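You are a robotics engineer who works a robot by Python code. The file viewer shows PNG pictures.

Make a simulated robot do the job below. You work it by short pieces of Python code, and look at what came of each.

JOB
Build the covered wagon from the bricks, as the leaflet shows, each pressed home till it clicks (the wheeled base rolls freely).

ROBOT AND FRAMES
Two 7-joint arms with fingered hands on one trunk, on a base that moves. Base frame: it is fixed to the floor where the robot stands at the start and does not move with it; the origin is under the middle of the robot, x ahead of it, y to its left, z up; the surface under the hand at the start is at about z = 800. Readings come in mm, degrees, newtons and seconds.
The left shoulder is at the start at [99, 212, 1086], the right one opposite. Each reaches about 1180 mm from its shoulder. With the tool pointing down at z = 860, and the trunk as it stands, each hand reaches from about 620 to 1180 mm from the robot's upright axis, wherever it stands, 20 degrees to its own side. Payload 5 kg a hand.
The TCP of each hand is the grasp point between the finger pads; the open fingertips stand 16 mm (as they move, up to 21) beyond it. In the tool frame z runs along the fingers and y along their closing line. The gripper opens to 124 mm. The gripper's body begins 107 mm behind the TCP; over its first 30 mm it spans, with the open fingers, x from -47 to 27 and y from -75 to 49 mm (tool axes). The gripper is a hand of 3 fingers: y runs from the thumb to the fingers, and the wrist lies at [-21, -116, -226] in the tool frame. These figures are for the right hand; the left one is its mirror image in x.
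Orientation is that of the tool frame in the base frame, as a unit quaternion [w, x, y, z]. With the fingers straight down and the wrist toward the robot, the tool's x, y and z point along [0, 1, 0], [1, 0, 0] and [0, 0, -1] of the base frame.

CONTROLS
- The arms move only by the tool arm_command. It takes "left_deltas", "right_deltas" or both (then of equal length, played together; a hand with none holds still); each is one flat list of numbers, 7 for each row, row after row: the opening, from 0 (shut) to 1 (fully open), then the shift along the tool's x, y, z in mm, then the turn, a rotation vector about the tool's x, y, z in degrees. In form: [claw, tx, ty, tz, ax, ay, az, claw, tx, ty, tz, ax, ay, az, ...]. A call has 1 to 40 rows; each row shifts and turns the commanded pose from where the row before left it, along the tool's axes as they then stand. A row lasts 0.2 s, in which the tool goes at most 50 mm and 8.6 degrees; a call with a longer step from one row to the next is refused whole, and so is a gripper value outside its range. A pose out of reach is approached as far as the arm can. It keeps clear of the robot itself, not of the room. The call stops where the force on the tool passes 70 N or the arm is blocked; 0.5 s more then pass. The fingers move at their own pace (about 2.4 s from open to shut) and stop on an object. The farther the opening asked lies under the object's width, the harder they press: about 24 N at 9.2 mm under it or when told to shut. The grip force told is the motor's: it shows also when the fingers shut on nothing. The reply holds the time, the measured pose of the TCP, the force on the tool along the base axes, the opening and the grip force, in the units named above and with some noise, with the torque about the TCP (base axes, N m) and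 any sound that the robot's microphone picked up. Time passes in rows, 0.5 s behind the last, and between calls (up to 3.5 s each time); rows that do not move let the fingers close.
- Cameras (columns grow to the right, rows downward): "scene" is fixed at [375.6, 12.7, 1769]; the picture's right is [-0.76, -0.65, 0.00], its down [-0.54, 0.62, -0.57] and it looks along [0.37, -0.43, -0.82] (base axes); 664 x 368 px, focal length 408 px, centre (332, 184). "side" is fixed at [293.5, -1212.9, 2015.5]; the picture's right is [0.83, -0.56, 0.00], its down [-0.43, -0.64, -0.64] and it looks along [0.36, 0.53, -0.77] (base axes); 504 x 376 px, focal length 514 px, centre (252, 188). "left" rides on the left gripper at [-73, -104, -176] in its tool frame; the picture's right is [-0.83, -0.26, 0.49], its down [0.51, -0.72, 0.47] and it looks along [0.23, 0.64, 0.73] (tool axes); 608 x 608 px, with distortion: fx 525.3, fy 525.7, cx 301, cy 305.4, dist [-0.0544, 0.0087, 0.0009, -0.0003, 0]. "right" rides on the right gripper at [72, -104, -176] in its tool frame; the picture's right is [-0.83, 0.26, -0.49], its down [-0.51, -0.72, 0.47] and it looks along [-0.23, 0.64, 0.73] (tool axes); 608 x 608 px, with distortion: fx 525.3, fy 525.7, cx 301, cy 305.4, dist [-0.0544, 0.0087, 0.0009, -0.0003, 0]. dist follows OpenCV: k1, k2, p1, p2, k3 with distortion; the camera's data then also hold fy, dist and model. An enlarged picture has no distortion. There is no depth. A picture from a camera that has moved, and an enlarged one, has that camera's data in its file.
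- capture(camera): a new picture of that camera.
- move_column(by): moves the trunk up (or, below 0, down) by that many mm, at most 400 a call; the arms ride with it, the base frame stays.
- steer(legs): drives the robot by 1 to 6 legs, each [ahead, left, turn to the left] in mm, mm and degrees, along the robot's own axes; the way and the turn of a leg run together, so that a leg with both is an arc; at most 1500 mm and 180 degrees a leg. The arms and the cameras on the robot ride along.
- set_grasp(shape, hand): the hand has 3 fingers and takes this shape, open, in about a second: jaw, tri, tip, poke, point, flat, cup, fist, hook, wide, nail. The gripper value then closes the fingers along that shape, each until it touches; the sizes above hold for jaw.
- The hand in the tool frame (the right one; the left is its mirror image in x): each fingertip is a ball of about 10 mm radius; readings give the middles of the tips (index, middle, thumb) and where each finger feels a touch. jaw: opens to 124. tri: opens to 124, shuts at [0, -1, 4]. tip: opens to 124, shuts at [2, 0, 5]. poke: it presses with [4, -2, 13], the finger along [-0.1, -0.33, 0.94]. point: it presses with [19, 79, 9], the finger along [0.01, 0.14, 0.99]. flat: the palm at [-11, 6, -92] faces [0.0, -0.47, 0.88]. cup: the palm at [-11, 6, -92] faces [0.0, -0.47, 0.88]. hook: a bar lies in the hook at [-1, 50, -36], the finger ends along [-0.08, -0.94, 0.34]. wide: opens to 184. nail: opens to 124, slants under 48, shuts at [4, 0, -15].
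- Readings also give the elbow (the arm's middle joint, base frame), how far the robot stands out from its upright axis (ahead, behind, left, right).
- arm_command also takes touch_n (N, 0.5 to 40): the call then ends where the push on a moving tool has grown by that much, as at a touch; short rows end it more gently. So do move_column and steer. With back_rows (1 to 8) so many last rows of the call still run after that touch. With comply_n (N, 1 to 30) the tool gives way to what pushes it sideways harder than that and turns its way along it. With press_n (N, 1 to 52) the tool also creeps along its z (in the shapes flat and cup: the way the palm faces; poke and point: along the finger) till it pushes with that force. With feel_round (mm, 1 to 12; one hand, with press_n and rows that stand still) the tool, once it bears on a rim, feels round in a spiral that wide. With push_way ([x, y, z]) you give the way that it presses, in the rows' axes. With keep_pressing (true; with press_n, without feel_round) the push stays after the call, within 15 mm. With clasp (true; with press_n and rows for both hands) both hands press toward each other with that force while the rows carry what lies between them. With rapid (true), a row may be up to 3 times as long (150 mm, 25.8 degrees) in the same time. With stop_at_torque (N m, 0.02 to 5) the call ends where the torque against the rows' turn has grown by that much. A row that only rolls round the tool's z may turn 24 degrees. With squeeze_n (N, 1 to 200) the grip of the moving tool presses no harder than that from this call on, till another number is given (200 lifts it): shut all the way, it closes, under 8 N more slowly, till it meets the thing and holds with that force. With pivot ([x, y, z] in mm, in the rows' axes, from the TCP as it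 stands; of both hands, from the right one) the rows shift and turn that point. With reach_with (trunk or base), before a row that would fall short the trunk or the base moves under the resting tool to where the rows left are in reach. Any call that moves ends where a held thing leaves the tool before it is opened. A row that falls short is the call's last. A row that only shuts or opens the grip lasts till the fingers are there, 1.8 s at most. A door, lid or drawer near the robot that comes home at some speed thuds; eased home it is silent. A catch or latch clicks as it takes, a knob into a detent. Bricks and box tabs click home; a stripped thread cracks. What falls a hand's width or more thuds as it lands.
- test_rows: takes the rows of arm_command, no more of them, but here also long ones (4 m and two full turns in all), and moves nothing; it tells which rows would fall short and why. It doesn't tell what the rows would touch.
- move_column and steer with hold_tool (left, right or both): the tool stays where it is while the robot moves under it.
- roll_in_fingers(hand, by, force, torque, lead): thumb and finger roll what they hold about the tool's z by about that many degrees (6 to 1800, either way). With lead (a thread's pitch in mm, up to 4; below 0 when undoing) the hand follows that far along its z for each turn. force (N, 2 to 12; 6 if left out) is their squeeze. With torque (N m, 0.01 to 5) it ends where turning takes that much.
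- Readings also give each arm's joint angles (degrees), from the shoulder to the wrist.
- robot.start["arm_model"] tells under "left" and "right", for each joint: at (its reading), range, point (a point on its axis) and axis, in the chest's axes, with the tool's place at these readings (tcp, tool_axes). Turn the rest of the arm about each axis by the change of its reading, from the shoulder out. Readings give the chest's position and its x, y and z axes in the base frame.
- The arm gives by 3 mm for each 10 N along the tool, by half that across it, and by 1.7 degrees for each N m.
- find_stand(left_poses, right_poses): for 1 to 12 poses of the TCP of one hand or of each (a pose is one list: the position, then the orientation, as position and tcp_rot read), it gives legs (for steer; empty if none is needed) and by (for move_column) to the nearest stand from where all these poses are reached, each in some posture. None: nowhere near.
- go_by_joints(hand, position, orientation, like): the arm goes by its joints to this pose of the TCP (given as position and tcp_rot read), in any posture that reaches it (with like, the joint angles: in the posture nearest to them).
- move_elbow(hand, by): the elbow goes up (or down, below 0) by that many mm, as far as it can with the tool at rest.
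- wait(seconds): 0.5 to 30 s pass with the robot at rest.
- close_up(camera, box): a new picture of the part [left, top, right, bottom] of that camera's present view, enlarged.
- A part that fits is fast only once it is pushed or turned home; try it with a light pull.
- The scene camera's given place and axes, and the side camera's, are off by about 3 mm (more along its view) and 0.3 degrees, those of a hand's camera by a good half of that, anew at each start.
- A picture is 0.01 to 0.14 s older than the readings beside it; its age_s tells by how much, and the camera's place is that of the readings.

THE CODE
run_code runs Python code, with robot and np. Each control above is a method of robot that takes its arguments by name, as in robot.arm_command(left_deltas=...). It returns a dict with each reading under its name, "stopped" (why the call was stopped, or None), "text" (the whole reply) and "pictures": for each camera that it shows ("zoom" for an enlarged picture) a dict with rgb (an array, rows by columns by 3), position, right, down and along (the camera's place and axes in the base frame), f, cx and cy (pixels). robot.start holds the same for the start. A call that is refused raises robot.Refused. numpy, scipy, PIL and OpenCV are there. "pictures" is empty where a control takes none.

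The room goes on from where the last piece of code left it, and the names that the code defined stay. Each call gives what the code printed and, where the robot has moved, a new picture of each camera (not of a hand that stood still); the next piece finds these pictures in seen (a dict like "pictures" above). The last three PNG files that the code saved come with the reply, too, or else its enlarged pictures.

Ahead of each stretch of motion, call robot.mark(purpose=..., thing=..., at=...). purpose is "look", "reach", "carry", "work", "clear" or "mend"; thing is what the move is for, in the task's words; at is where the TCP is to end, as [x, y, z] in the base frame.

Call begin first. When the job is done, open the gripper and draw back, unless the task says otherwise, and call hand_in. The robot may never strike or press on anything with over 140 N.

Request:
begin()

```text
The code runs in /workdir/runs/start0.
clock: 0.0
left_position: [746.0, -0.6, 1128.6]
left_tcp_rot: [0.001, 0.707, 0.707, 0.0]
left_contact_force: [0.0, -0.9, 0.1]
left_ft_torque: [-0.04, 0.0, 0.02]
left_grip_width: 123.7
left_finger_force: 0.1
left_shape: jaw
left_fingertips: [[-8.4, 70.9, 4.4], [16.0, 72.0, 5.1], [0.8, -71.9, 2.2]]
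left_joint angles: [123.0, 21.9, -51.3, 103.8, 55.6, -115.2, 61.1]
left_elbow: [554.1, 366.0, 1085.2]
right_position: [621.4, -553.9, 1117.9]
right_tcp_rot: [0.0, 0.707, 0.707, 0.0]
right_contact_force: [-0.5, -0.1, -0.3]
right_ft_torque: [-0.01, 0.01, 0.01]
right_grip_width: 123.7
right_finger_force: 0.0
right_shape: jaw
right_fingertips: [[9.7, 71.6, 4.8], [-16.7, 71.7, 5.3], [0.6, -71.4, 1.7]]
right_joint angles: [40.6, 94.5, 24.7, 107.4, 91.3, -81.3, 19.6]
right_elbow: [129.0, -685.9, 1142.5]
trunk travel left (down, up): [-275.0, 288.0]
robot x, y, heading: [-1.8, -2.0, -0.1]
stands out: [842.0, 297.0, 452.0, 764.0]
chest position: [83.1, -0.3, 1098.4]
chest axes: [[0.8074, 0.0, -0.59], [0.0, 1.0, 0.0], [0.59, 0.0, 0.8074]]
at 0 s; pictures: scene, right, left, side
```

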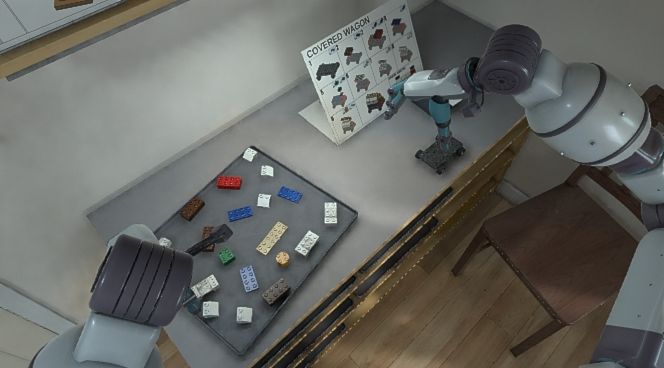

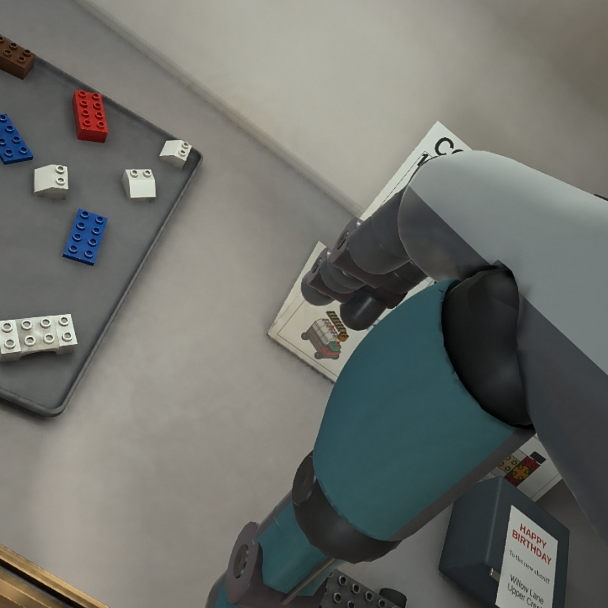

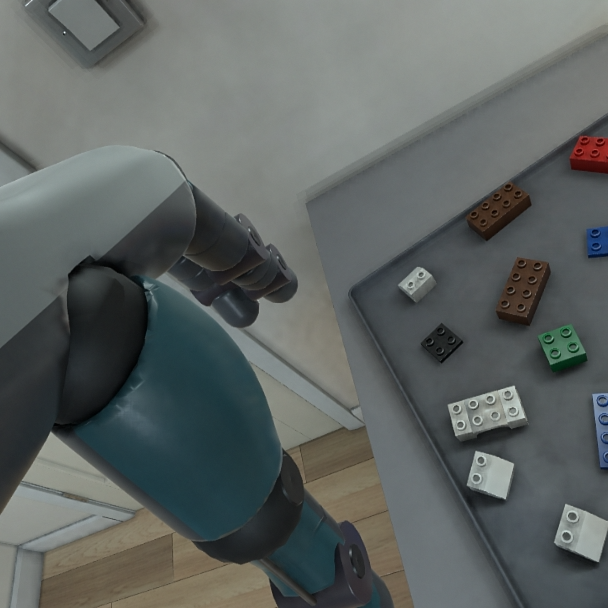

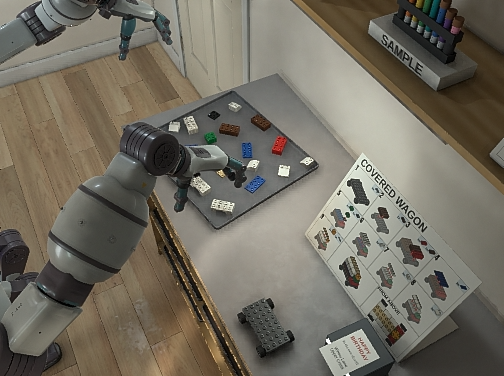

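```python
from PIL import Image
import cv2
print(robot.start.keys())
for k,v in robot.start['pictures'].items():
    print(k,{a:b for a,b in v.items() if a!='rgb'})
def save(p,name,scale=1):
    im=Image.fromarray(np.asarray(p['rgb']).astype(np.uint8))
    if scale!=1: im=im.resize((int(im.width*scale),int(im.height*scale)),Image.LANCZOS)
    im.save(name)
r=robot.close_up(camera='side',box=[300,145,490,365])
print(r['text']); p=r['pictures']['zoom']; print(p['rgb'].shape,{a:b for a,b in p.items() if a!='rgb'})
save(p,'a.png')
r=robot.close_up(camera='scene',box=[295,0,430,150])
save(r['pictures']['zoom'],'b.png')
```

```text
dict_keys(['stopped', 'text', 'clock', 'left_position', 'left_tcp_rot', 'left_contact_force', 'left_ft_torque', 'left_grip_width', 'left_finger_force', 'left_shape', 'left_fingertips', 'left_joint angles', 'left_elbow', 'right_position', 'right_tcp_rot', 'right_contact_force', 'right_ft_torque', 'right_grip_width', 'right_finger_force', 'right_shape', 'right_fingertips', 'right_joint angles', 'right_elbow', 'trunk travel left (down, up)', 'robot x, y, heading', 'stands out', 'chest position', 'chest axes', 'pictures', 'arm_model'])
scene {'position': array([ 375.6,   12.7, 1769. ]), 'right': array([-0.7586, -0.6515,  0.    ]), 'down': array([-0.5355,  0.6235, -0.5696]), 'along': array([ 0.3711, -0.4321, -0.8219]), 'f': 408.2, 'cx': 332.0, 'cy': 184.0, 'age_s': 0.044}
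right {'position': array([ 517.2, -481.2, 1293.5]), 'right': array([ 0.2609, -0.8301,  0.4928]), 'down': array([-0.7227, -0.5063, -0.4704]), 'along': array([ 0.6399, -0.2335, -0.7321]), 'f': 525.3, 'cx': 301.0, 'cy': 305.4, 'fy': 525.7, 'dist': array([-0.0544,  0.0087,  0.0009, -0.0003,  0.    ]), 'model': 'radial', 'age_s': 0.031}
left {'position': array([ 642.5,  -74.1, 1304.2]), 'right': array([-0.2625, -0.8302, -0.4917]), 'down': array([-0.722 ,  0.5071, -0.4706]), 'along': array([ 0.64  ,  0.2315, -0.7327]), 'f': 525.3, 'cx': 301.0, 'cy': 305.4, 'fy': 525.7, 'dist': array([-0.0544,  0.0087,  0.0009, -0.0003,  0.    ]), 'model': 'radial', 'age_s': 0.022}
side {'position': array([  293.5, -1212.9,  2015.5]), 'right': array([ 0.8277, -0.5612,  0.    ]), 'down': array([-0.4317, -0.6367, -0.6389]), 'along': array([ 0.3585,  0.5288, -0.7693]), 'f': 514.2, 'cx': 252.0, 'cy': 188.0, 'age_s': 0.039}
1.71 times; it has an f, cx and cy of its own
(376, 504, 3) {'position': array([  293.5, -1212.9,  2015.5]), 'right': array([ 0.8277, -0.5612,  0.    ]), 'down': array([-0.4317, -0.6367, -0.6389]), 'along': array([ 0.3585,  0.5288, -0.7693]), 'f': 878.8, 'cx': 73.3, 'cy': 73.5, 'age_s': 0.039}
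at 0 s; pictures: a.png, b.png
```

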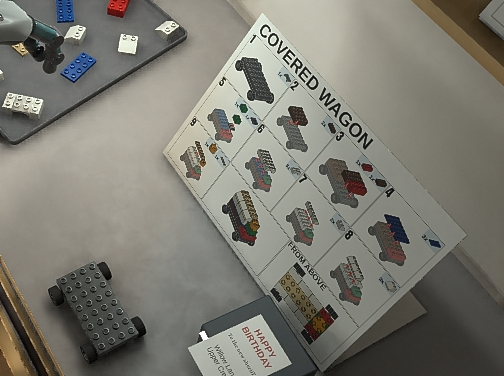

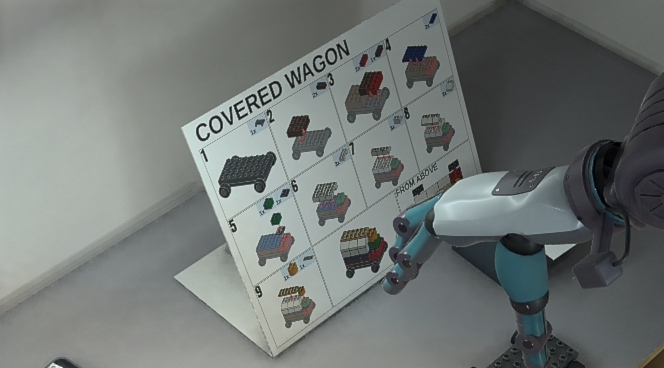

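```python
def mosaic(cam,box,Z=6):
    W,H={'scene':(664,368),'side':(504,376),'left':(608,608),'right':(608,608)}[cam]
    tw,th=W/Z,H/Z
    l,t,r_,b=box
    out=np.zeros((int((b-t)*Z),int((r_-l)*Z),3),np.float32); wt=np.zeros(out.shape[:2],np.float32)
    base=robot.capture(camera=cam)['pictures'][cam]
    nx=int(np.ceil((r_-l)/(tw-4))); ny=int(np.ceil((b-t)/(th-4)))
    F=base['f']*Z; CX=(base['cx']-l)*Z; CY=(base['cy']-t)*Z
    for i in range(nx):
        for j in range(ny):
            x0=min(l+i*(tw-4),W-tw); y0=min(t+j*(th-4),H-th)
            p=robot.close_up(camera=cam,box=[x0,y0,x0+tw,y0+th])['pictures']['zoom']
            s=F/p['f']
            M=np.array([[s,0,CX-s*p['cx']],[0,s,CY-s*p['cy']]])
            im=cv2.warpAffine(p['rgb'].astype(np.float32),M,(out.shape[1],out.shape[0]),flags=cv2.INTER_CUBIC)
            m=np.zeros(p['rgb'].shape[:2],np.float32); m[2:-2,2:-2]=1
            m=cv2.warpAffine(m,M,(out.shape[1],out.shape[0]))
            out+=im*m[...,None]; wt+=m
    out=np.clip(out/np.maximum(wt,1e-6)[...,None],0,255).astype(np.uint8)
    return dict(rgb=out,position=np.array(p['position']),right=np.array(p['right']),down=np.array(p['down']),along=np.array(p['along']),f=F,cx=CX,cy=CY)
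ms=mosaic('scene',[295,0,430,150]); save(ms,'a.png')
md=mosaic('side',[300,145,490,365]); save(md,'b.png')
```

```text
at 0 s; pictures: a.png, b.png
```

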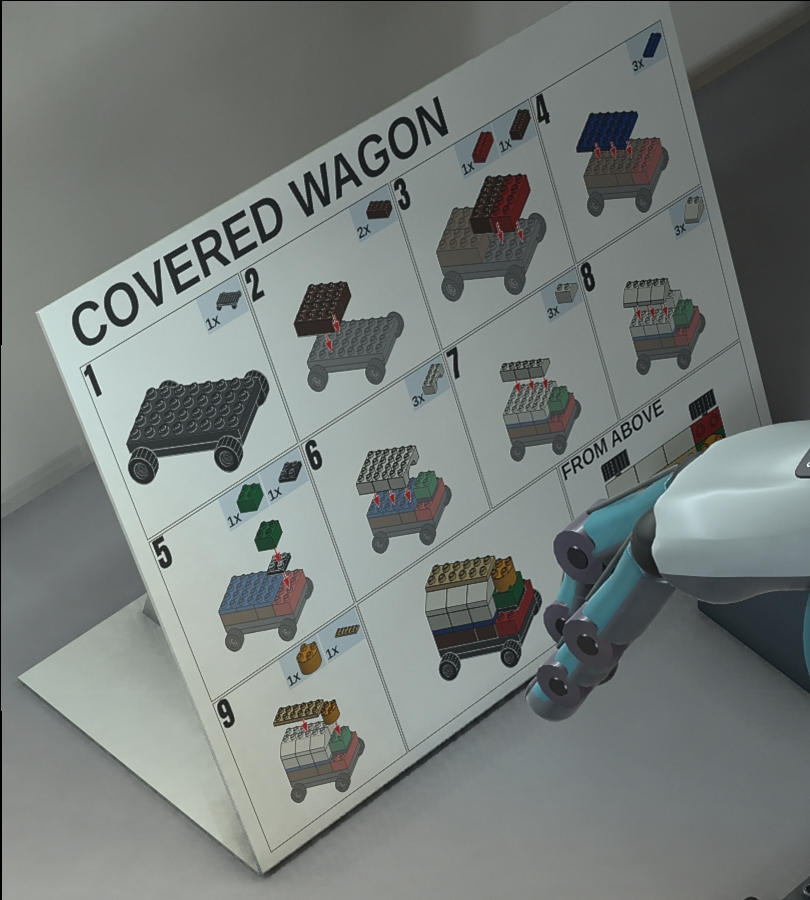

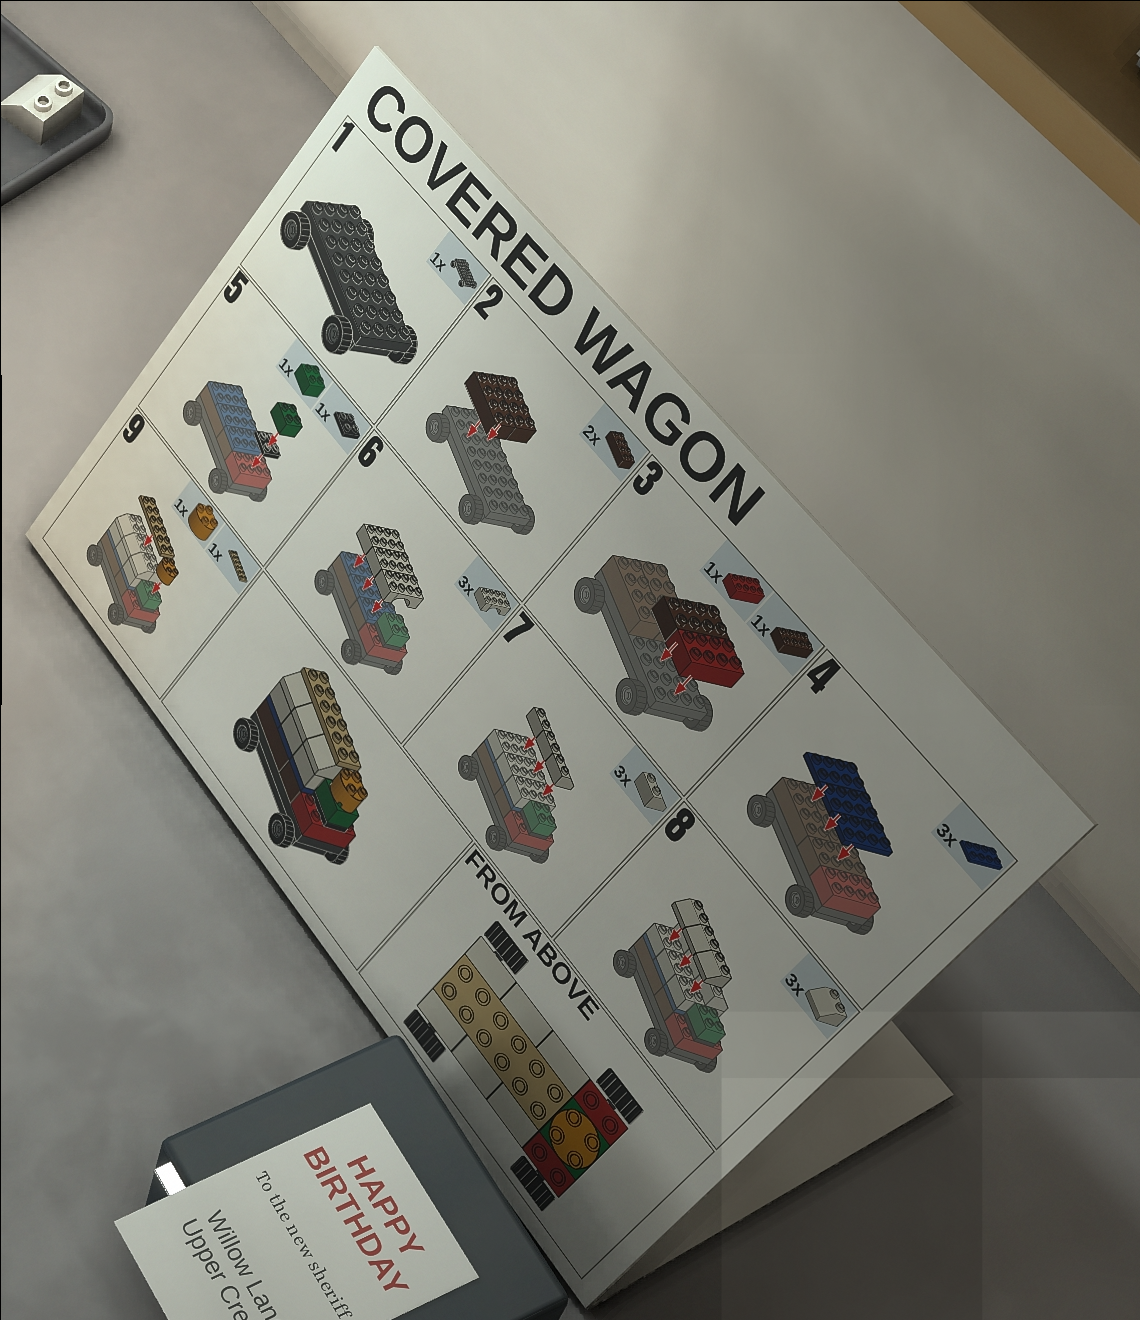

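```python
src=np.float32([[376,46],[1095,826],[590,1312],[26,535]])
dst=np.float32([[0,0],[2100,0],[2100,1560],[0,1560]])
Hh=cv2.getPerspectiveTransform(src,dst)
L1=cv2.warpPerspective(md['rgb'],Hh,(2100,1560),flags=cv2.INTER_CUBIC)
def bright(im,g=0.7): return (255*(im/255.)**g).astype(np.uint8)
Image.fromarray(bright(L1)[:1120,:1100]).save('a.png')
Image.fromarray(bright(L1)[:1120,1000:]).save('b.png')
Image.fromarray(bright(L1)[1000:,:]).save('c.png')
```

```text
at 0 s; pictures: a.png, b.png
```

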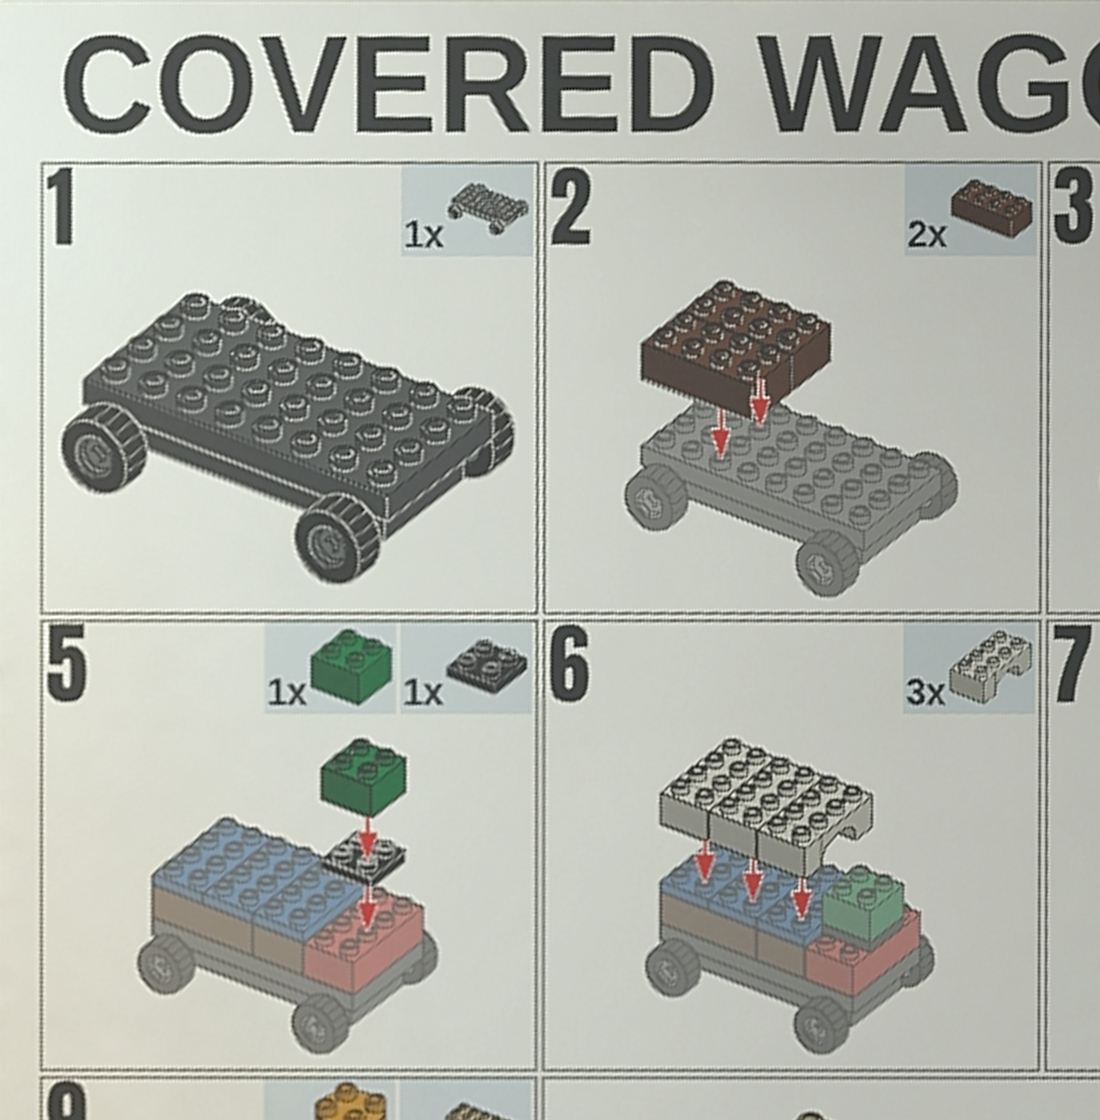

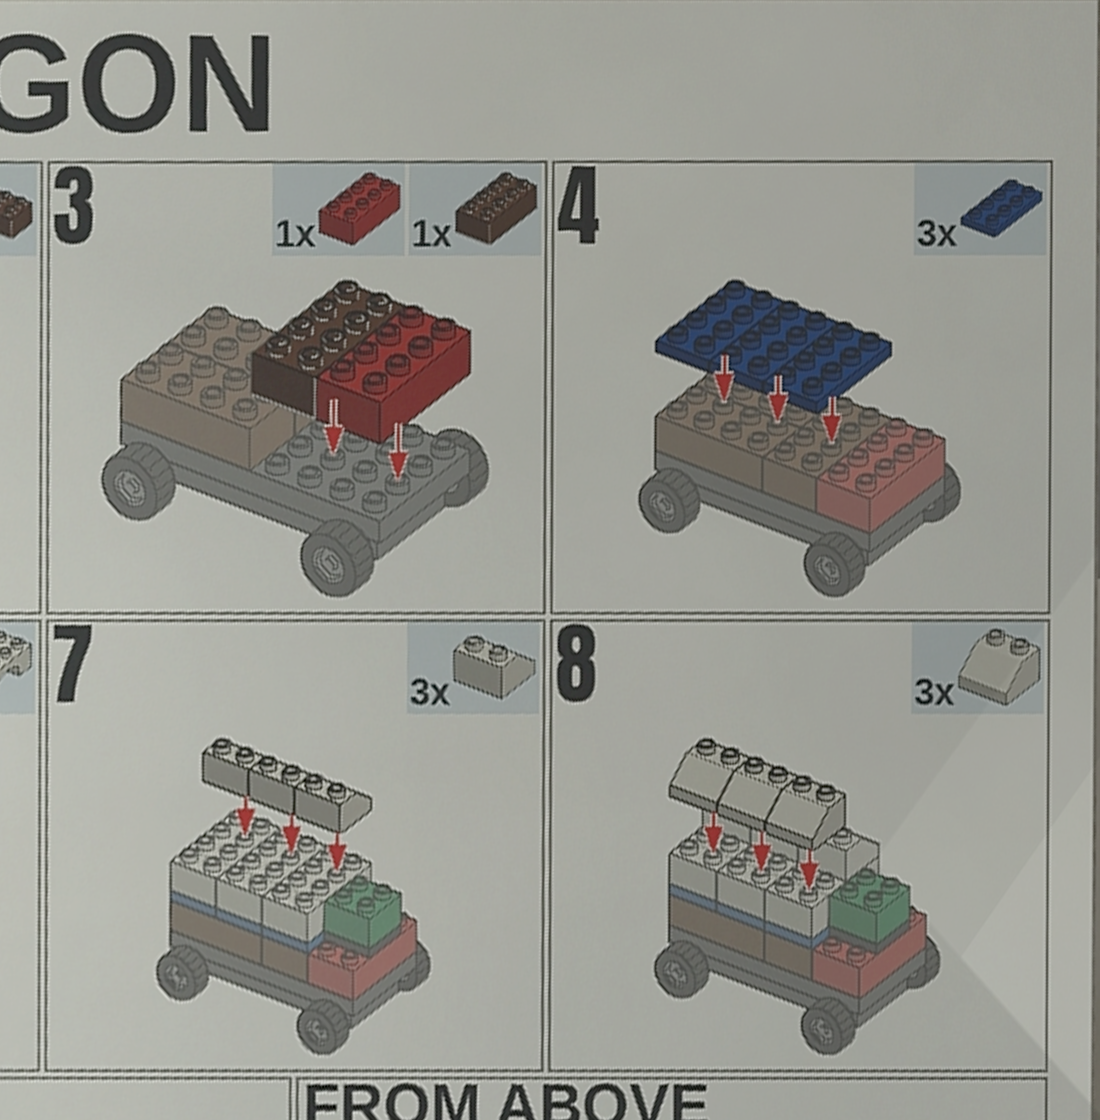

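View /workdir/runs/start0/c.png

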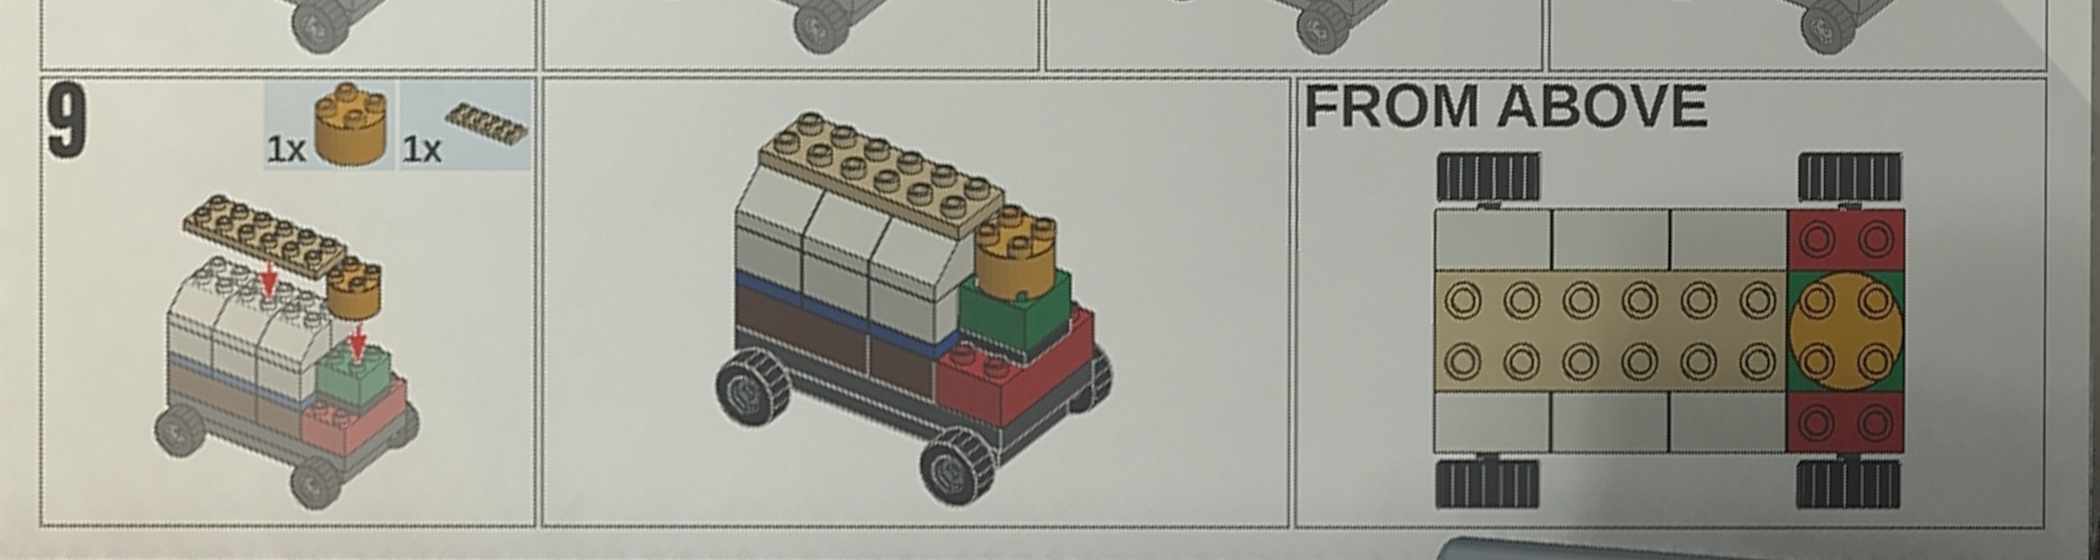

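```python
ts=mosaic('scene',[140,135,365,365]); save(ts,'a.png')
td=mosaic('side',[150,80,330,240]); save(td,'b.png')
```

```text
at 0 s; pictures: a.png, b.png
```

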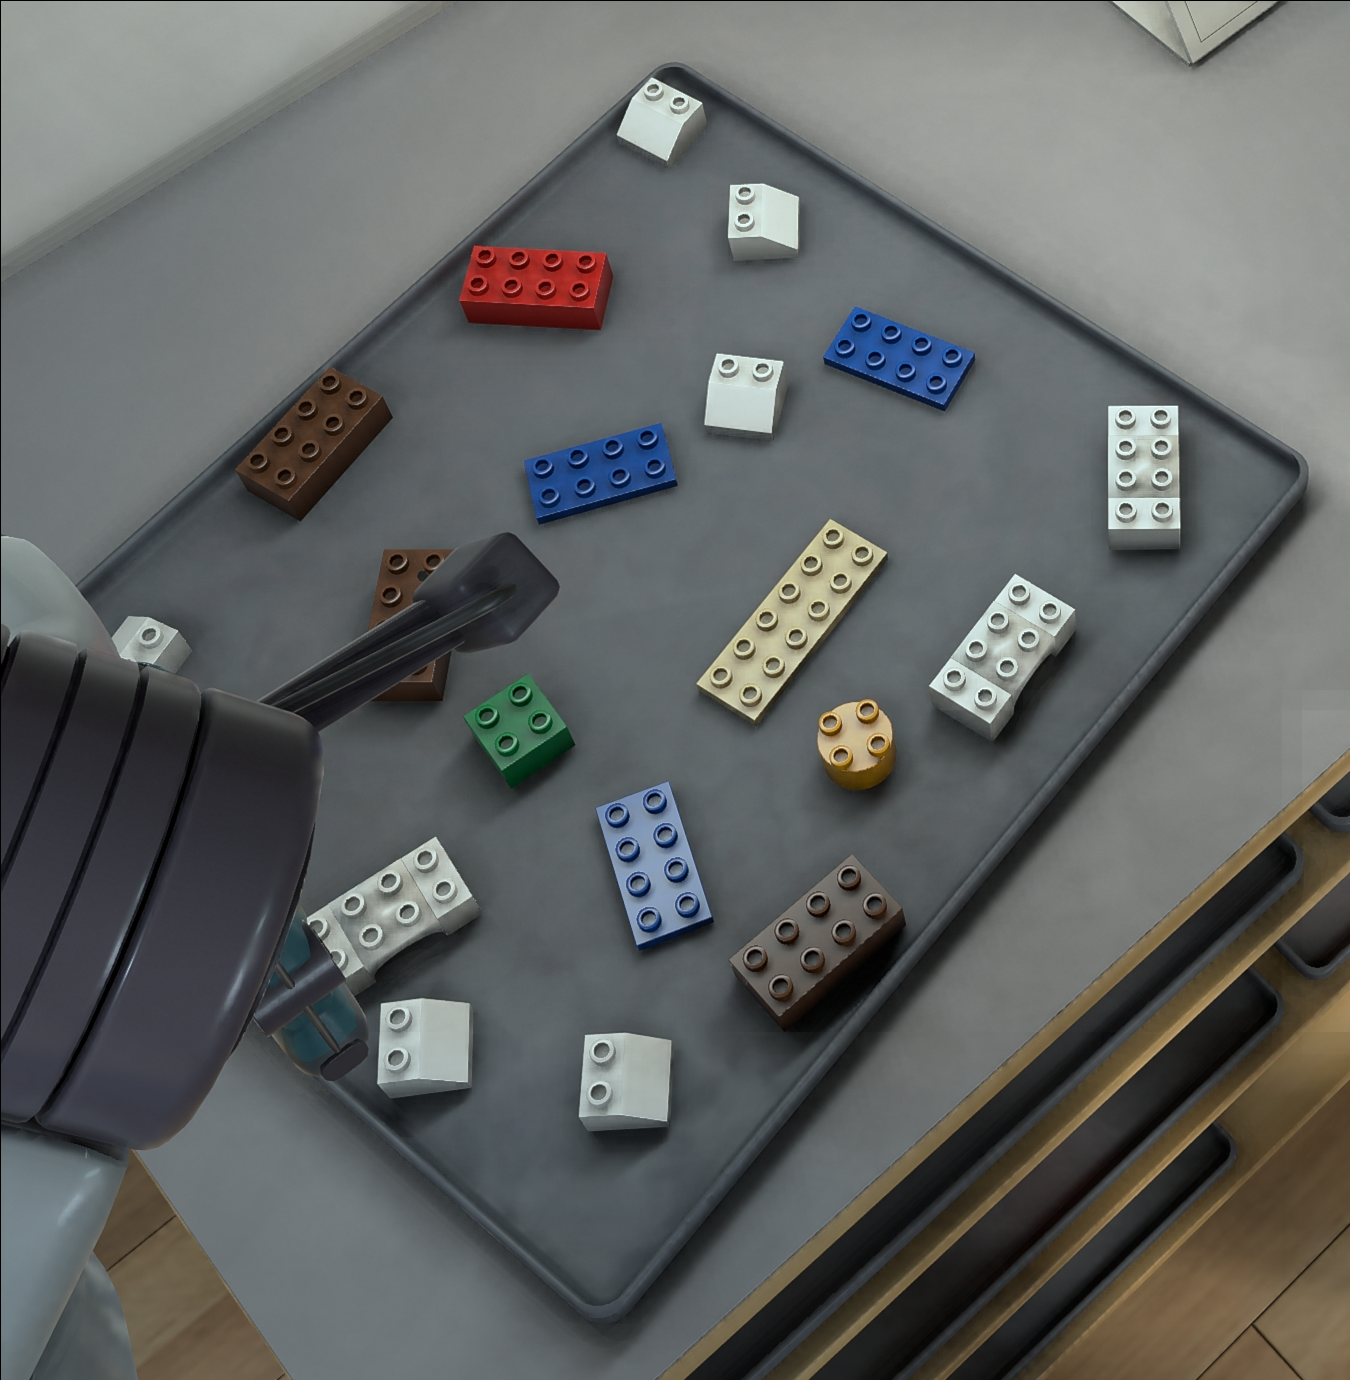

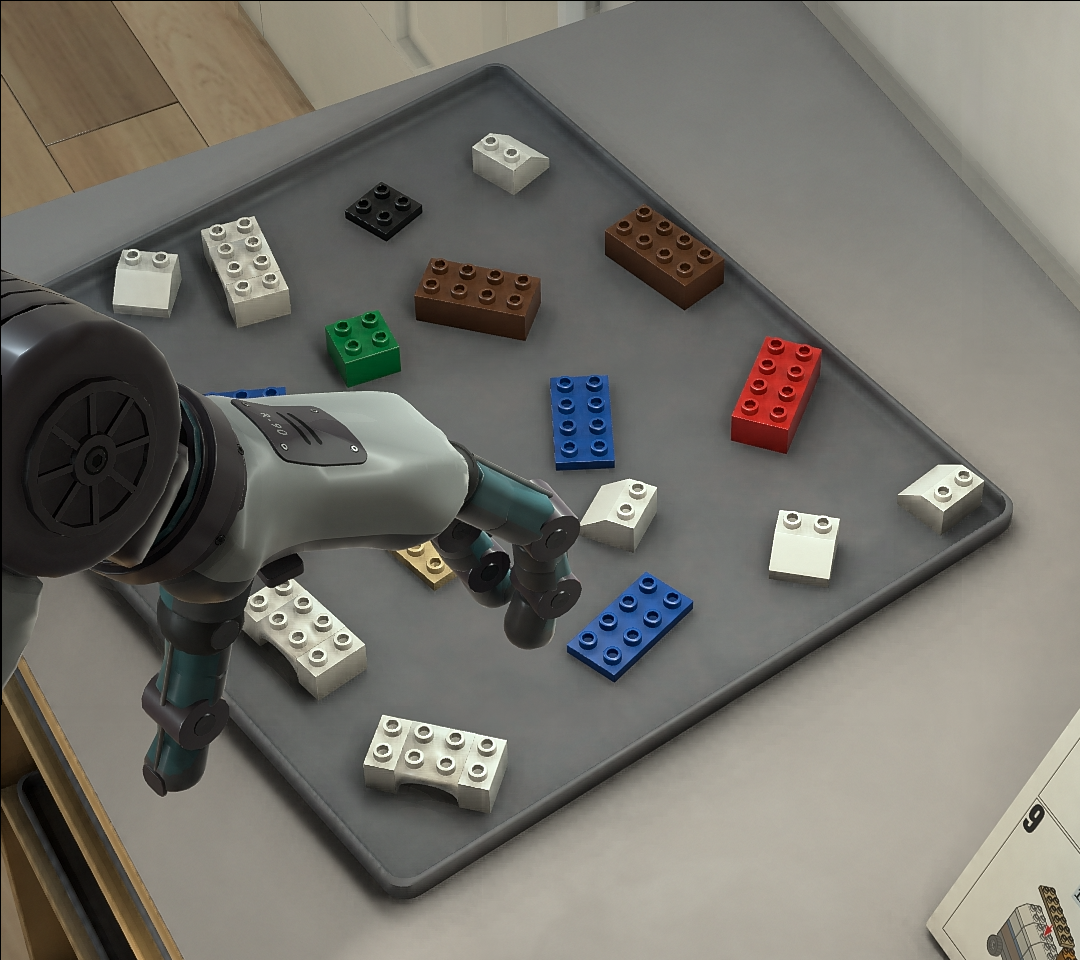

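```python
bs=mosaic('scene',[400,120,490,190]); save(bs,'a.png',2)
bd=mosaic('side',[225,285,305,370]); save(bd,'b.png',2)
def proj(c,P):
    P=np.asarray(P,float)-c['position']
    z=P@c['along']; x=P@c['right']/z; y=P@c['down']/z
    if 'dist' in c and c.get('dist') is not None:
        k1,k2,p1,p2,k3=c['dist']; r2=x*x+y*y; g=1+k1*r2+k2*r2**2+k3*r2**3
        x,y=x*g+2*p1*x*y+p2*(r2+2*x*x),y*g+p1*(r2+2*y*y)+2*p2*x*y
    return np.stack([c['cx']+c['f']*x,c['cy']+c.get('fy',c['f'])*y],-1)
def ray(c,uv):
    uv=np.asarray(uv,float); x=(uv[...,0]-c['cx'])/c['f']; y=(uv[...,1]-c['cy'])/c.get('fy',c['f'])
    if 'dist' in c and c.get('dist') is not None:
        k1,k2,p1,p2,k3=c['dist']; x0,y0=x,y
        for _ in range(10):
            r2=x*x+y*y; g=1+k1*r2+k2*r2**2+k3*r2**3
            x,y=(x0-2*p1*x*y-p2*(r2+2*x*x))/g,(y0-p1*(r2+2*y*y)-2*p2*x*y)/g
    d=x[...,None]*c['right']+y[...,None]*c['down']+c['along']
    return d/np.linalg.norm(d,axis=-1,keepdims=True)
def onz(c,uv,z):
    d=ray(c,uv); t=(z-c['position'][2])/d[...,2]
    return c['position']+t[...,None]*d
def tri(obs):
    A=np.zeros((3,3)); b=np.zeros(3)
    for c,uv in obs:
        d=ray(c,uv); M=np.eye(3)-np.outer(d,d); A+=M; b+=M@c['position']
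    P=np.linalg.solve(A,b)
    return P,[round(float(np.linalg.norm(np.cross(P-c['position'],ray(c,uv)))),2) for c,uv in obs]
pairs={'red1':((485,256),(776,345)),'red2':((586,260),(804,351)),'brownA':((329,381),(705,256)),'green':((520,693),(380,336)),'blueR':((860,319),(647,581)),'blueR2':((952,354),(588,638)),'slope':((653,89),(963,476)),'arch':((1125,417),(486,745)),'arch2':((1162,510),(382,750))}
for k,(a,b) in pairs.items(): print(k,tri([(ts,a),(td,b)]))
```

```text
red1 (array([1031.85536281, -285.23961896,  851.03542851]), [4.35, 4.35])
red2 (array([1012.44499021, -313.85039586,  860.19421621]), [15.3, 15.3])
brownA (array([1044.690444  , -198.28348872,  838.52346796]), [1.28, 1.28])
green (array([ 861.77120142, -152.26193396,  839.67265193]), [0.99, 0.99])
blueR (array([ 883.89858188, -377.40528246,  840.15920251]), [3.07, 3.07])
blueR2 (array([ 839.00286274, -391.24148091,  839.28185421]), [3.29, 3.29])
slope (array([1059.69591279, -409.54862783,  838.5520467 ]), [1.21, 1.21])
arch (array([ 760.06170531, -418.44401705,  836.75397546]), [1.84, 1.84])
arch2 (array([ 716.61162232, -392.95965328,  836.86199043]), [1.72, 1.72])
at 0 s; pictures: a.png, b.png
```

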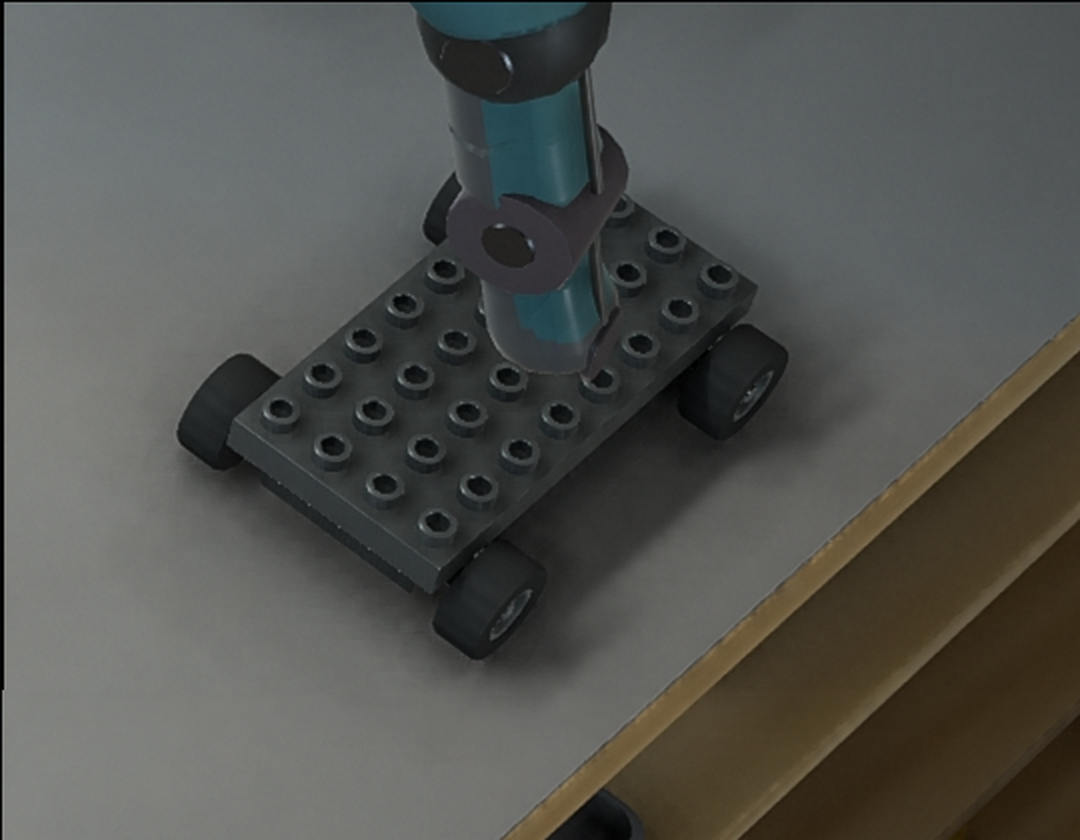

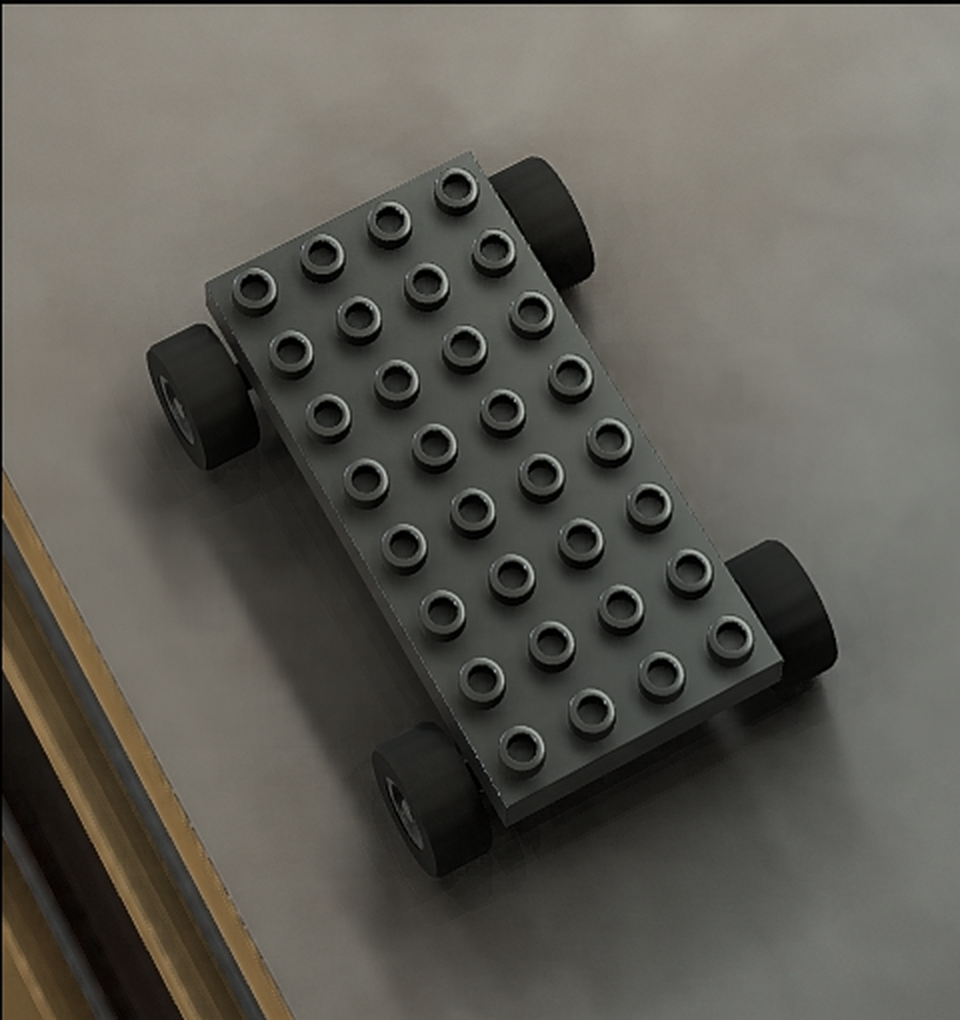

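```python
tl=mosaic('left',[380,120,608,580],3); save(tl,'a.png')
tr=mosaic('right',[0,20,220,430],3); save(tr,'b.png')
print({k:v for k,v in tl.items() if k!='rgb'})
for a,b in [((281,409),(456,186)),((437,523),(254,288)),((717,274),(522,745))]:
    print(tri([(bs,np.array(a)/2),(bd,np.array(b)/2)]))
print(robot.start['arm_model'])
```

```text
{'position': array([ 642.5,  -74.1, 1304.2]), 'right': array([-0.2625, -0.8302, -0.4917]), 'down': array([-0.722 ,  0.5071, -0.4706]), 'along': array([ 0.64  ,  0.2315, -0.7327]), 'f': 1575.8999999999999, 'cx': -237.0, 'cy': 556.1999999999999}
(array([ 658.61242662, -726.24498372,  844.10710051]), [1.96, 1.96])
(array([ 611.15208969, -721.62653903,  843.53623542]), [2.14, 2.14])
(array([ 600.48753597, -832.52435476,  843.8878274 ]), [2.19, 2.19])
{'left': {'at': [123.02, 21.9, -51.32, 103.83, 55.63, -115.17, 61.13], 'range': [[-66.0, 170.0], [-23.0, 147.0], [-147.0, 147.0], [2.0, 144.0], [-164.0, 164.0], [-115.0, 115.0], [-172.0, 172.0]], 'point': [[20.0, 127.9, 0.0], [20.0, 211.7, 0.0], [131.6, 265.3, 72.6], [388.7, 364.2, 266.4], [375.5, 259.0, 366.5], [291.5, 21.0, 529.3], [344.1, 21.1, 513.3]], 'axis': [[0.0, -1.0, 0.0], [-0.545, 0.0, 0.8384], [-0.7779, -0.3731, -0.5057], [0.6209, -0.5799, -0.5274], [0.2796, 0.7924, -0.5421], [-0.2539, -0.4835, -0.8377], [-0.9569, -0.0004, 0.2903]], 'slides': [False, False, False, False, False, False, False], 'tcp': [518.0, -0.3, 415.4], 'tool_axes': [[-0.0005, 1.0, -0.0006], [0.8077, 0.0008, 0.5896], [0.5896, -0.0001, -0.8077]]}, 'right': {'at': [40.59, 94.53, 24.72, 107.45, 91.27, -81.3, 19.56], 'range': [[-66.0, 170.0], [-23.0, 147.0], [-147.0, 147.0], [2.0, 144.0], [-164.0, 164.0], [-115.0, 115.0], [-172.0, 172.0]], 'point': [[20.0, -128.0, 0.0], [20.0, -211.7, 0.0], [12.6, -354.8, 8.6],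 [10.4, -687.5, 61.3], [71.8, -674.6, 192.9], [196.3, -575.3, 447.5], [249.0, -575.4, 431.6]], 'axis': [[0.0, -1.0, 0.0], [-0.7593, 0.0, -0.6507], [-0.0514, -0.9969, 0.06], [-0.9067, 0.0717, 0.4155], [0.4147, 0.3304, 0.8478], [0.0965, -0.9425, 0.3201], [0.9571, -0.0004, -0.2897]], 'slides': [False, False, False, False, False, False, False], 'tcp': [422.9, -554.1, 333.8], 'tool_axes': [[0.0005, 1.0, 0.0003], [0.8073, -0.0006, 0.5901], [0.5901, 0.0, -0.8073]]}}
at 0 s; pictures: a.png, b.png
```

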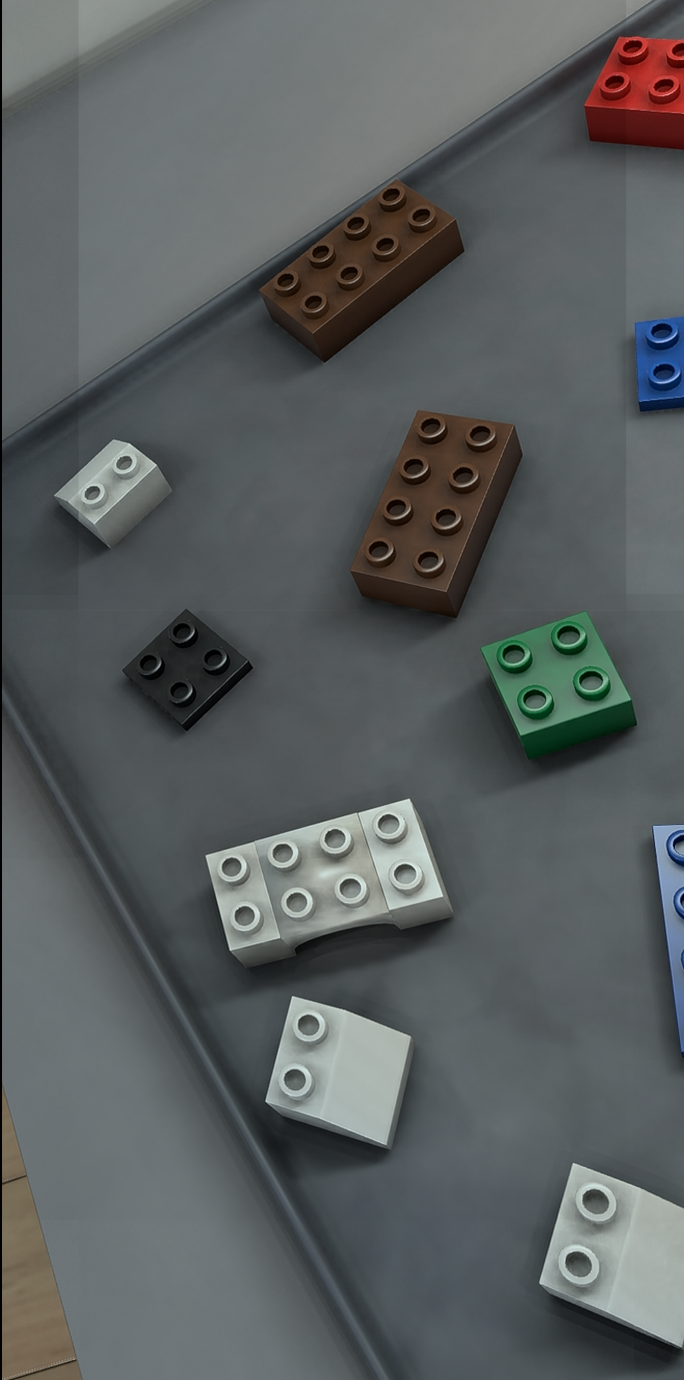

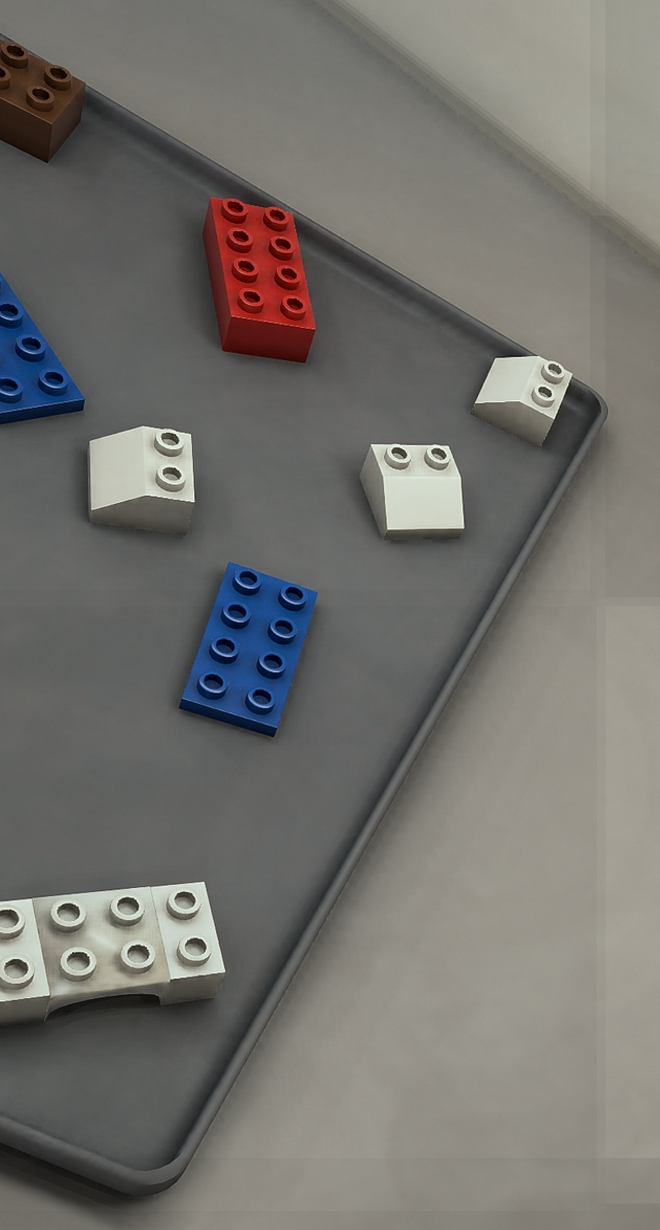

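```python
from PIL import ImageDraw
def topview(c,x0,x1,y0,y1,z,s=2.5):
    # rows: x decreasing, cols: y decreasing
    xs=x1-np.arange(int((x1-x0)*s))/s; ys=y1-np.arange(int((y1-y0)*s))/s
    X,Y=np.meshgrid(xs,ys,indexing='ij')
    uv=proj(c,np.stack([X,Y,np.full_like(X,z)],-1)).astype(np.float32)
    return cv2.remap(np.asarray(c['rgb']),uv[...,0],uv[...,1],cv2.INTER_CUBIC)
def grid(im,x0,x1,y0,y1,s,step=50):
    im=Image.fromarray(im); d=ImageDraw.Draw(im)
    for x in range(int(np.ceil(x0/step))*step,int(x1),step):
        d.line([(0,(x1-x)*s),(im.width,(x1-x)*s)],fill=(255,255,0),width=1); d.text((2,(x1-x)*s),str(x),fill=(255,255,0))
    for y in range(int(np.ceil(y0/step))*step,int(y1),step):
        d.line([((y1-y)*s,0),((y1-y)*s,im.height)],fill=(255,255,0),width=1); d.text(((y1-y)*s+2,2),str(y),fill=(255,255,0))
    return im
grid(topview(ts,620,1120,-480,20,838),620,1120,-480,20,2.5).save('a.png')
grid(topview(td,620,1120,-480,20,838),620,1120,-480,20,2.5).save('b.png')
```

```text
at 0 s; pictures: a.png, b.png
```

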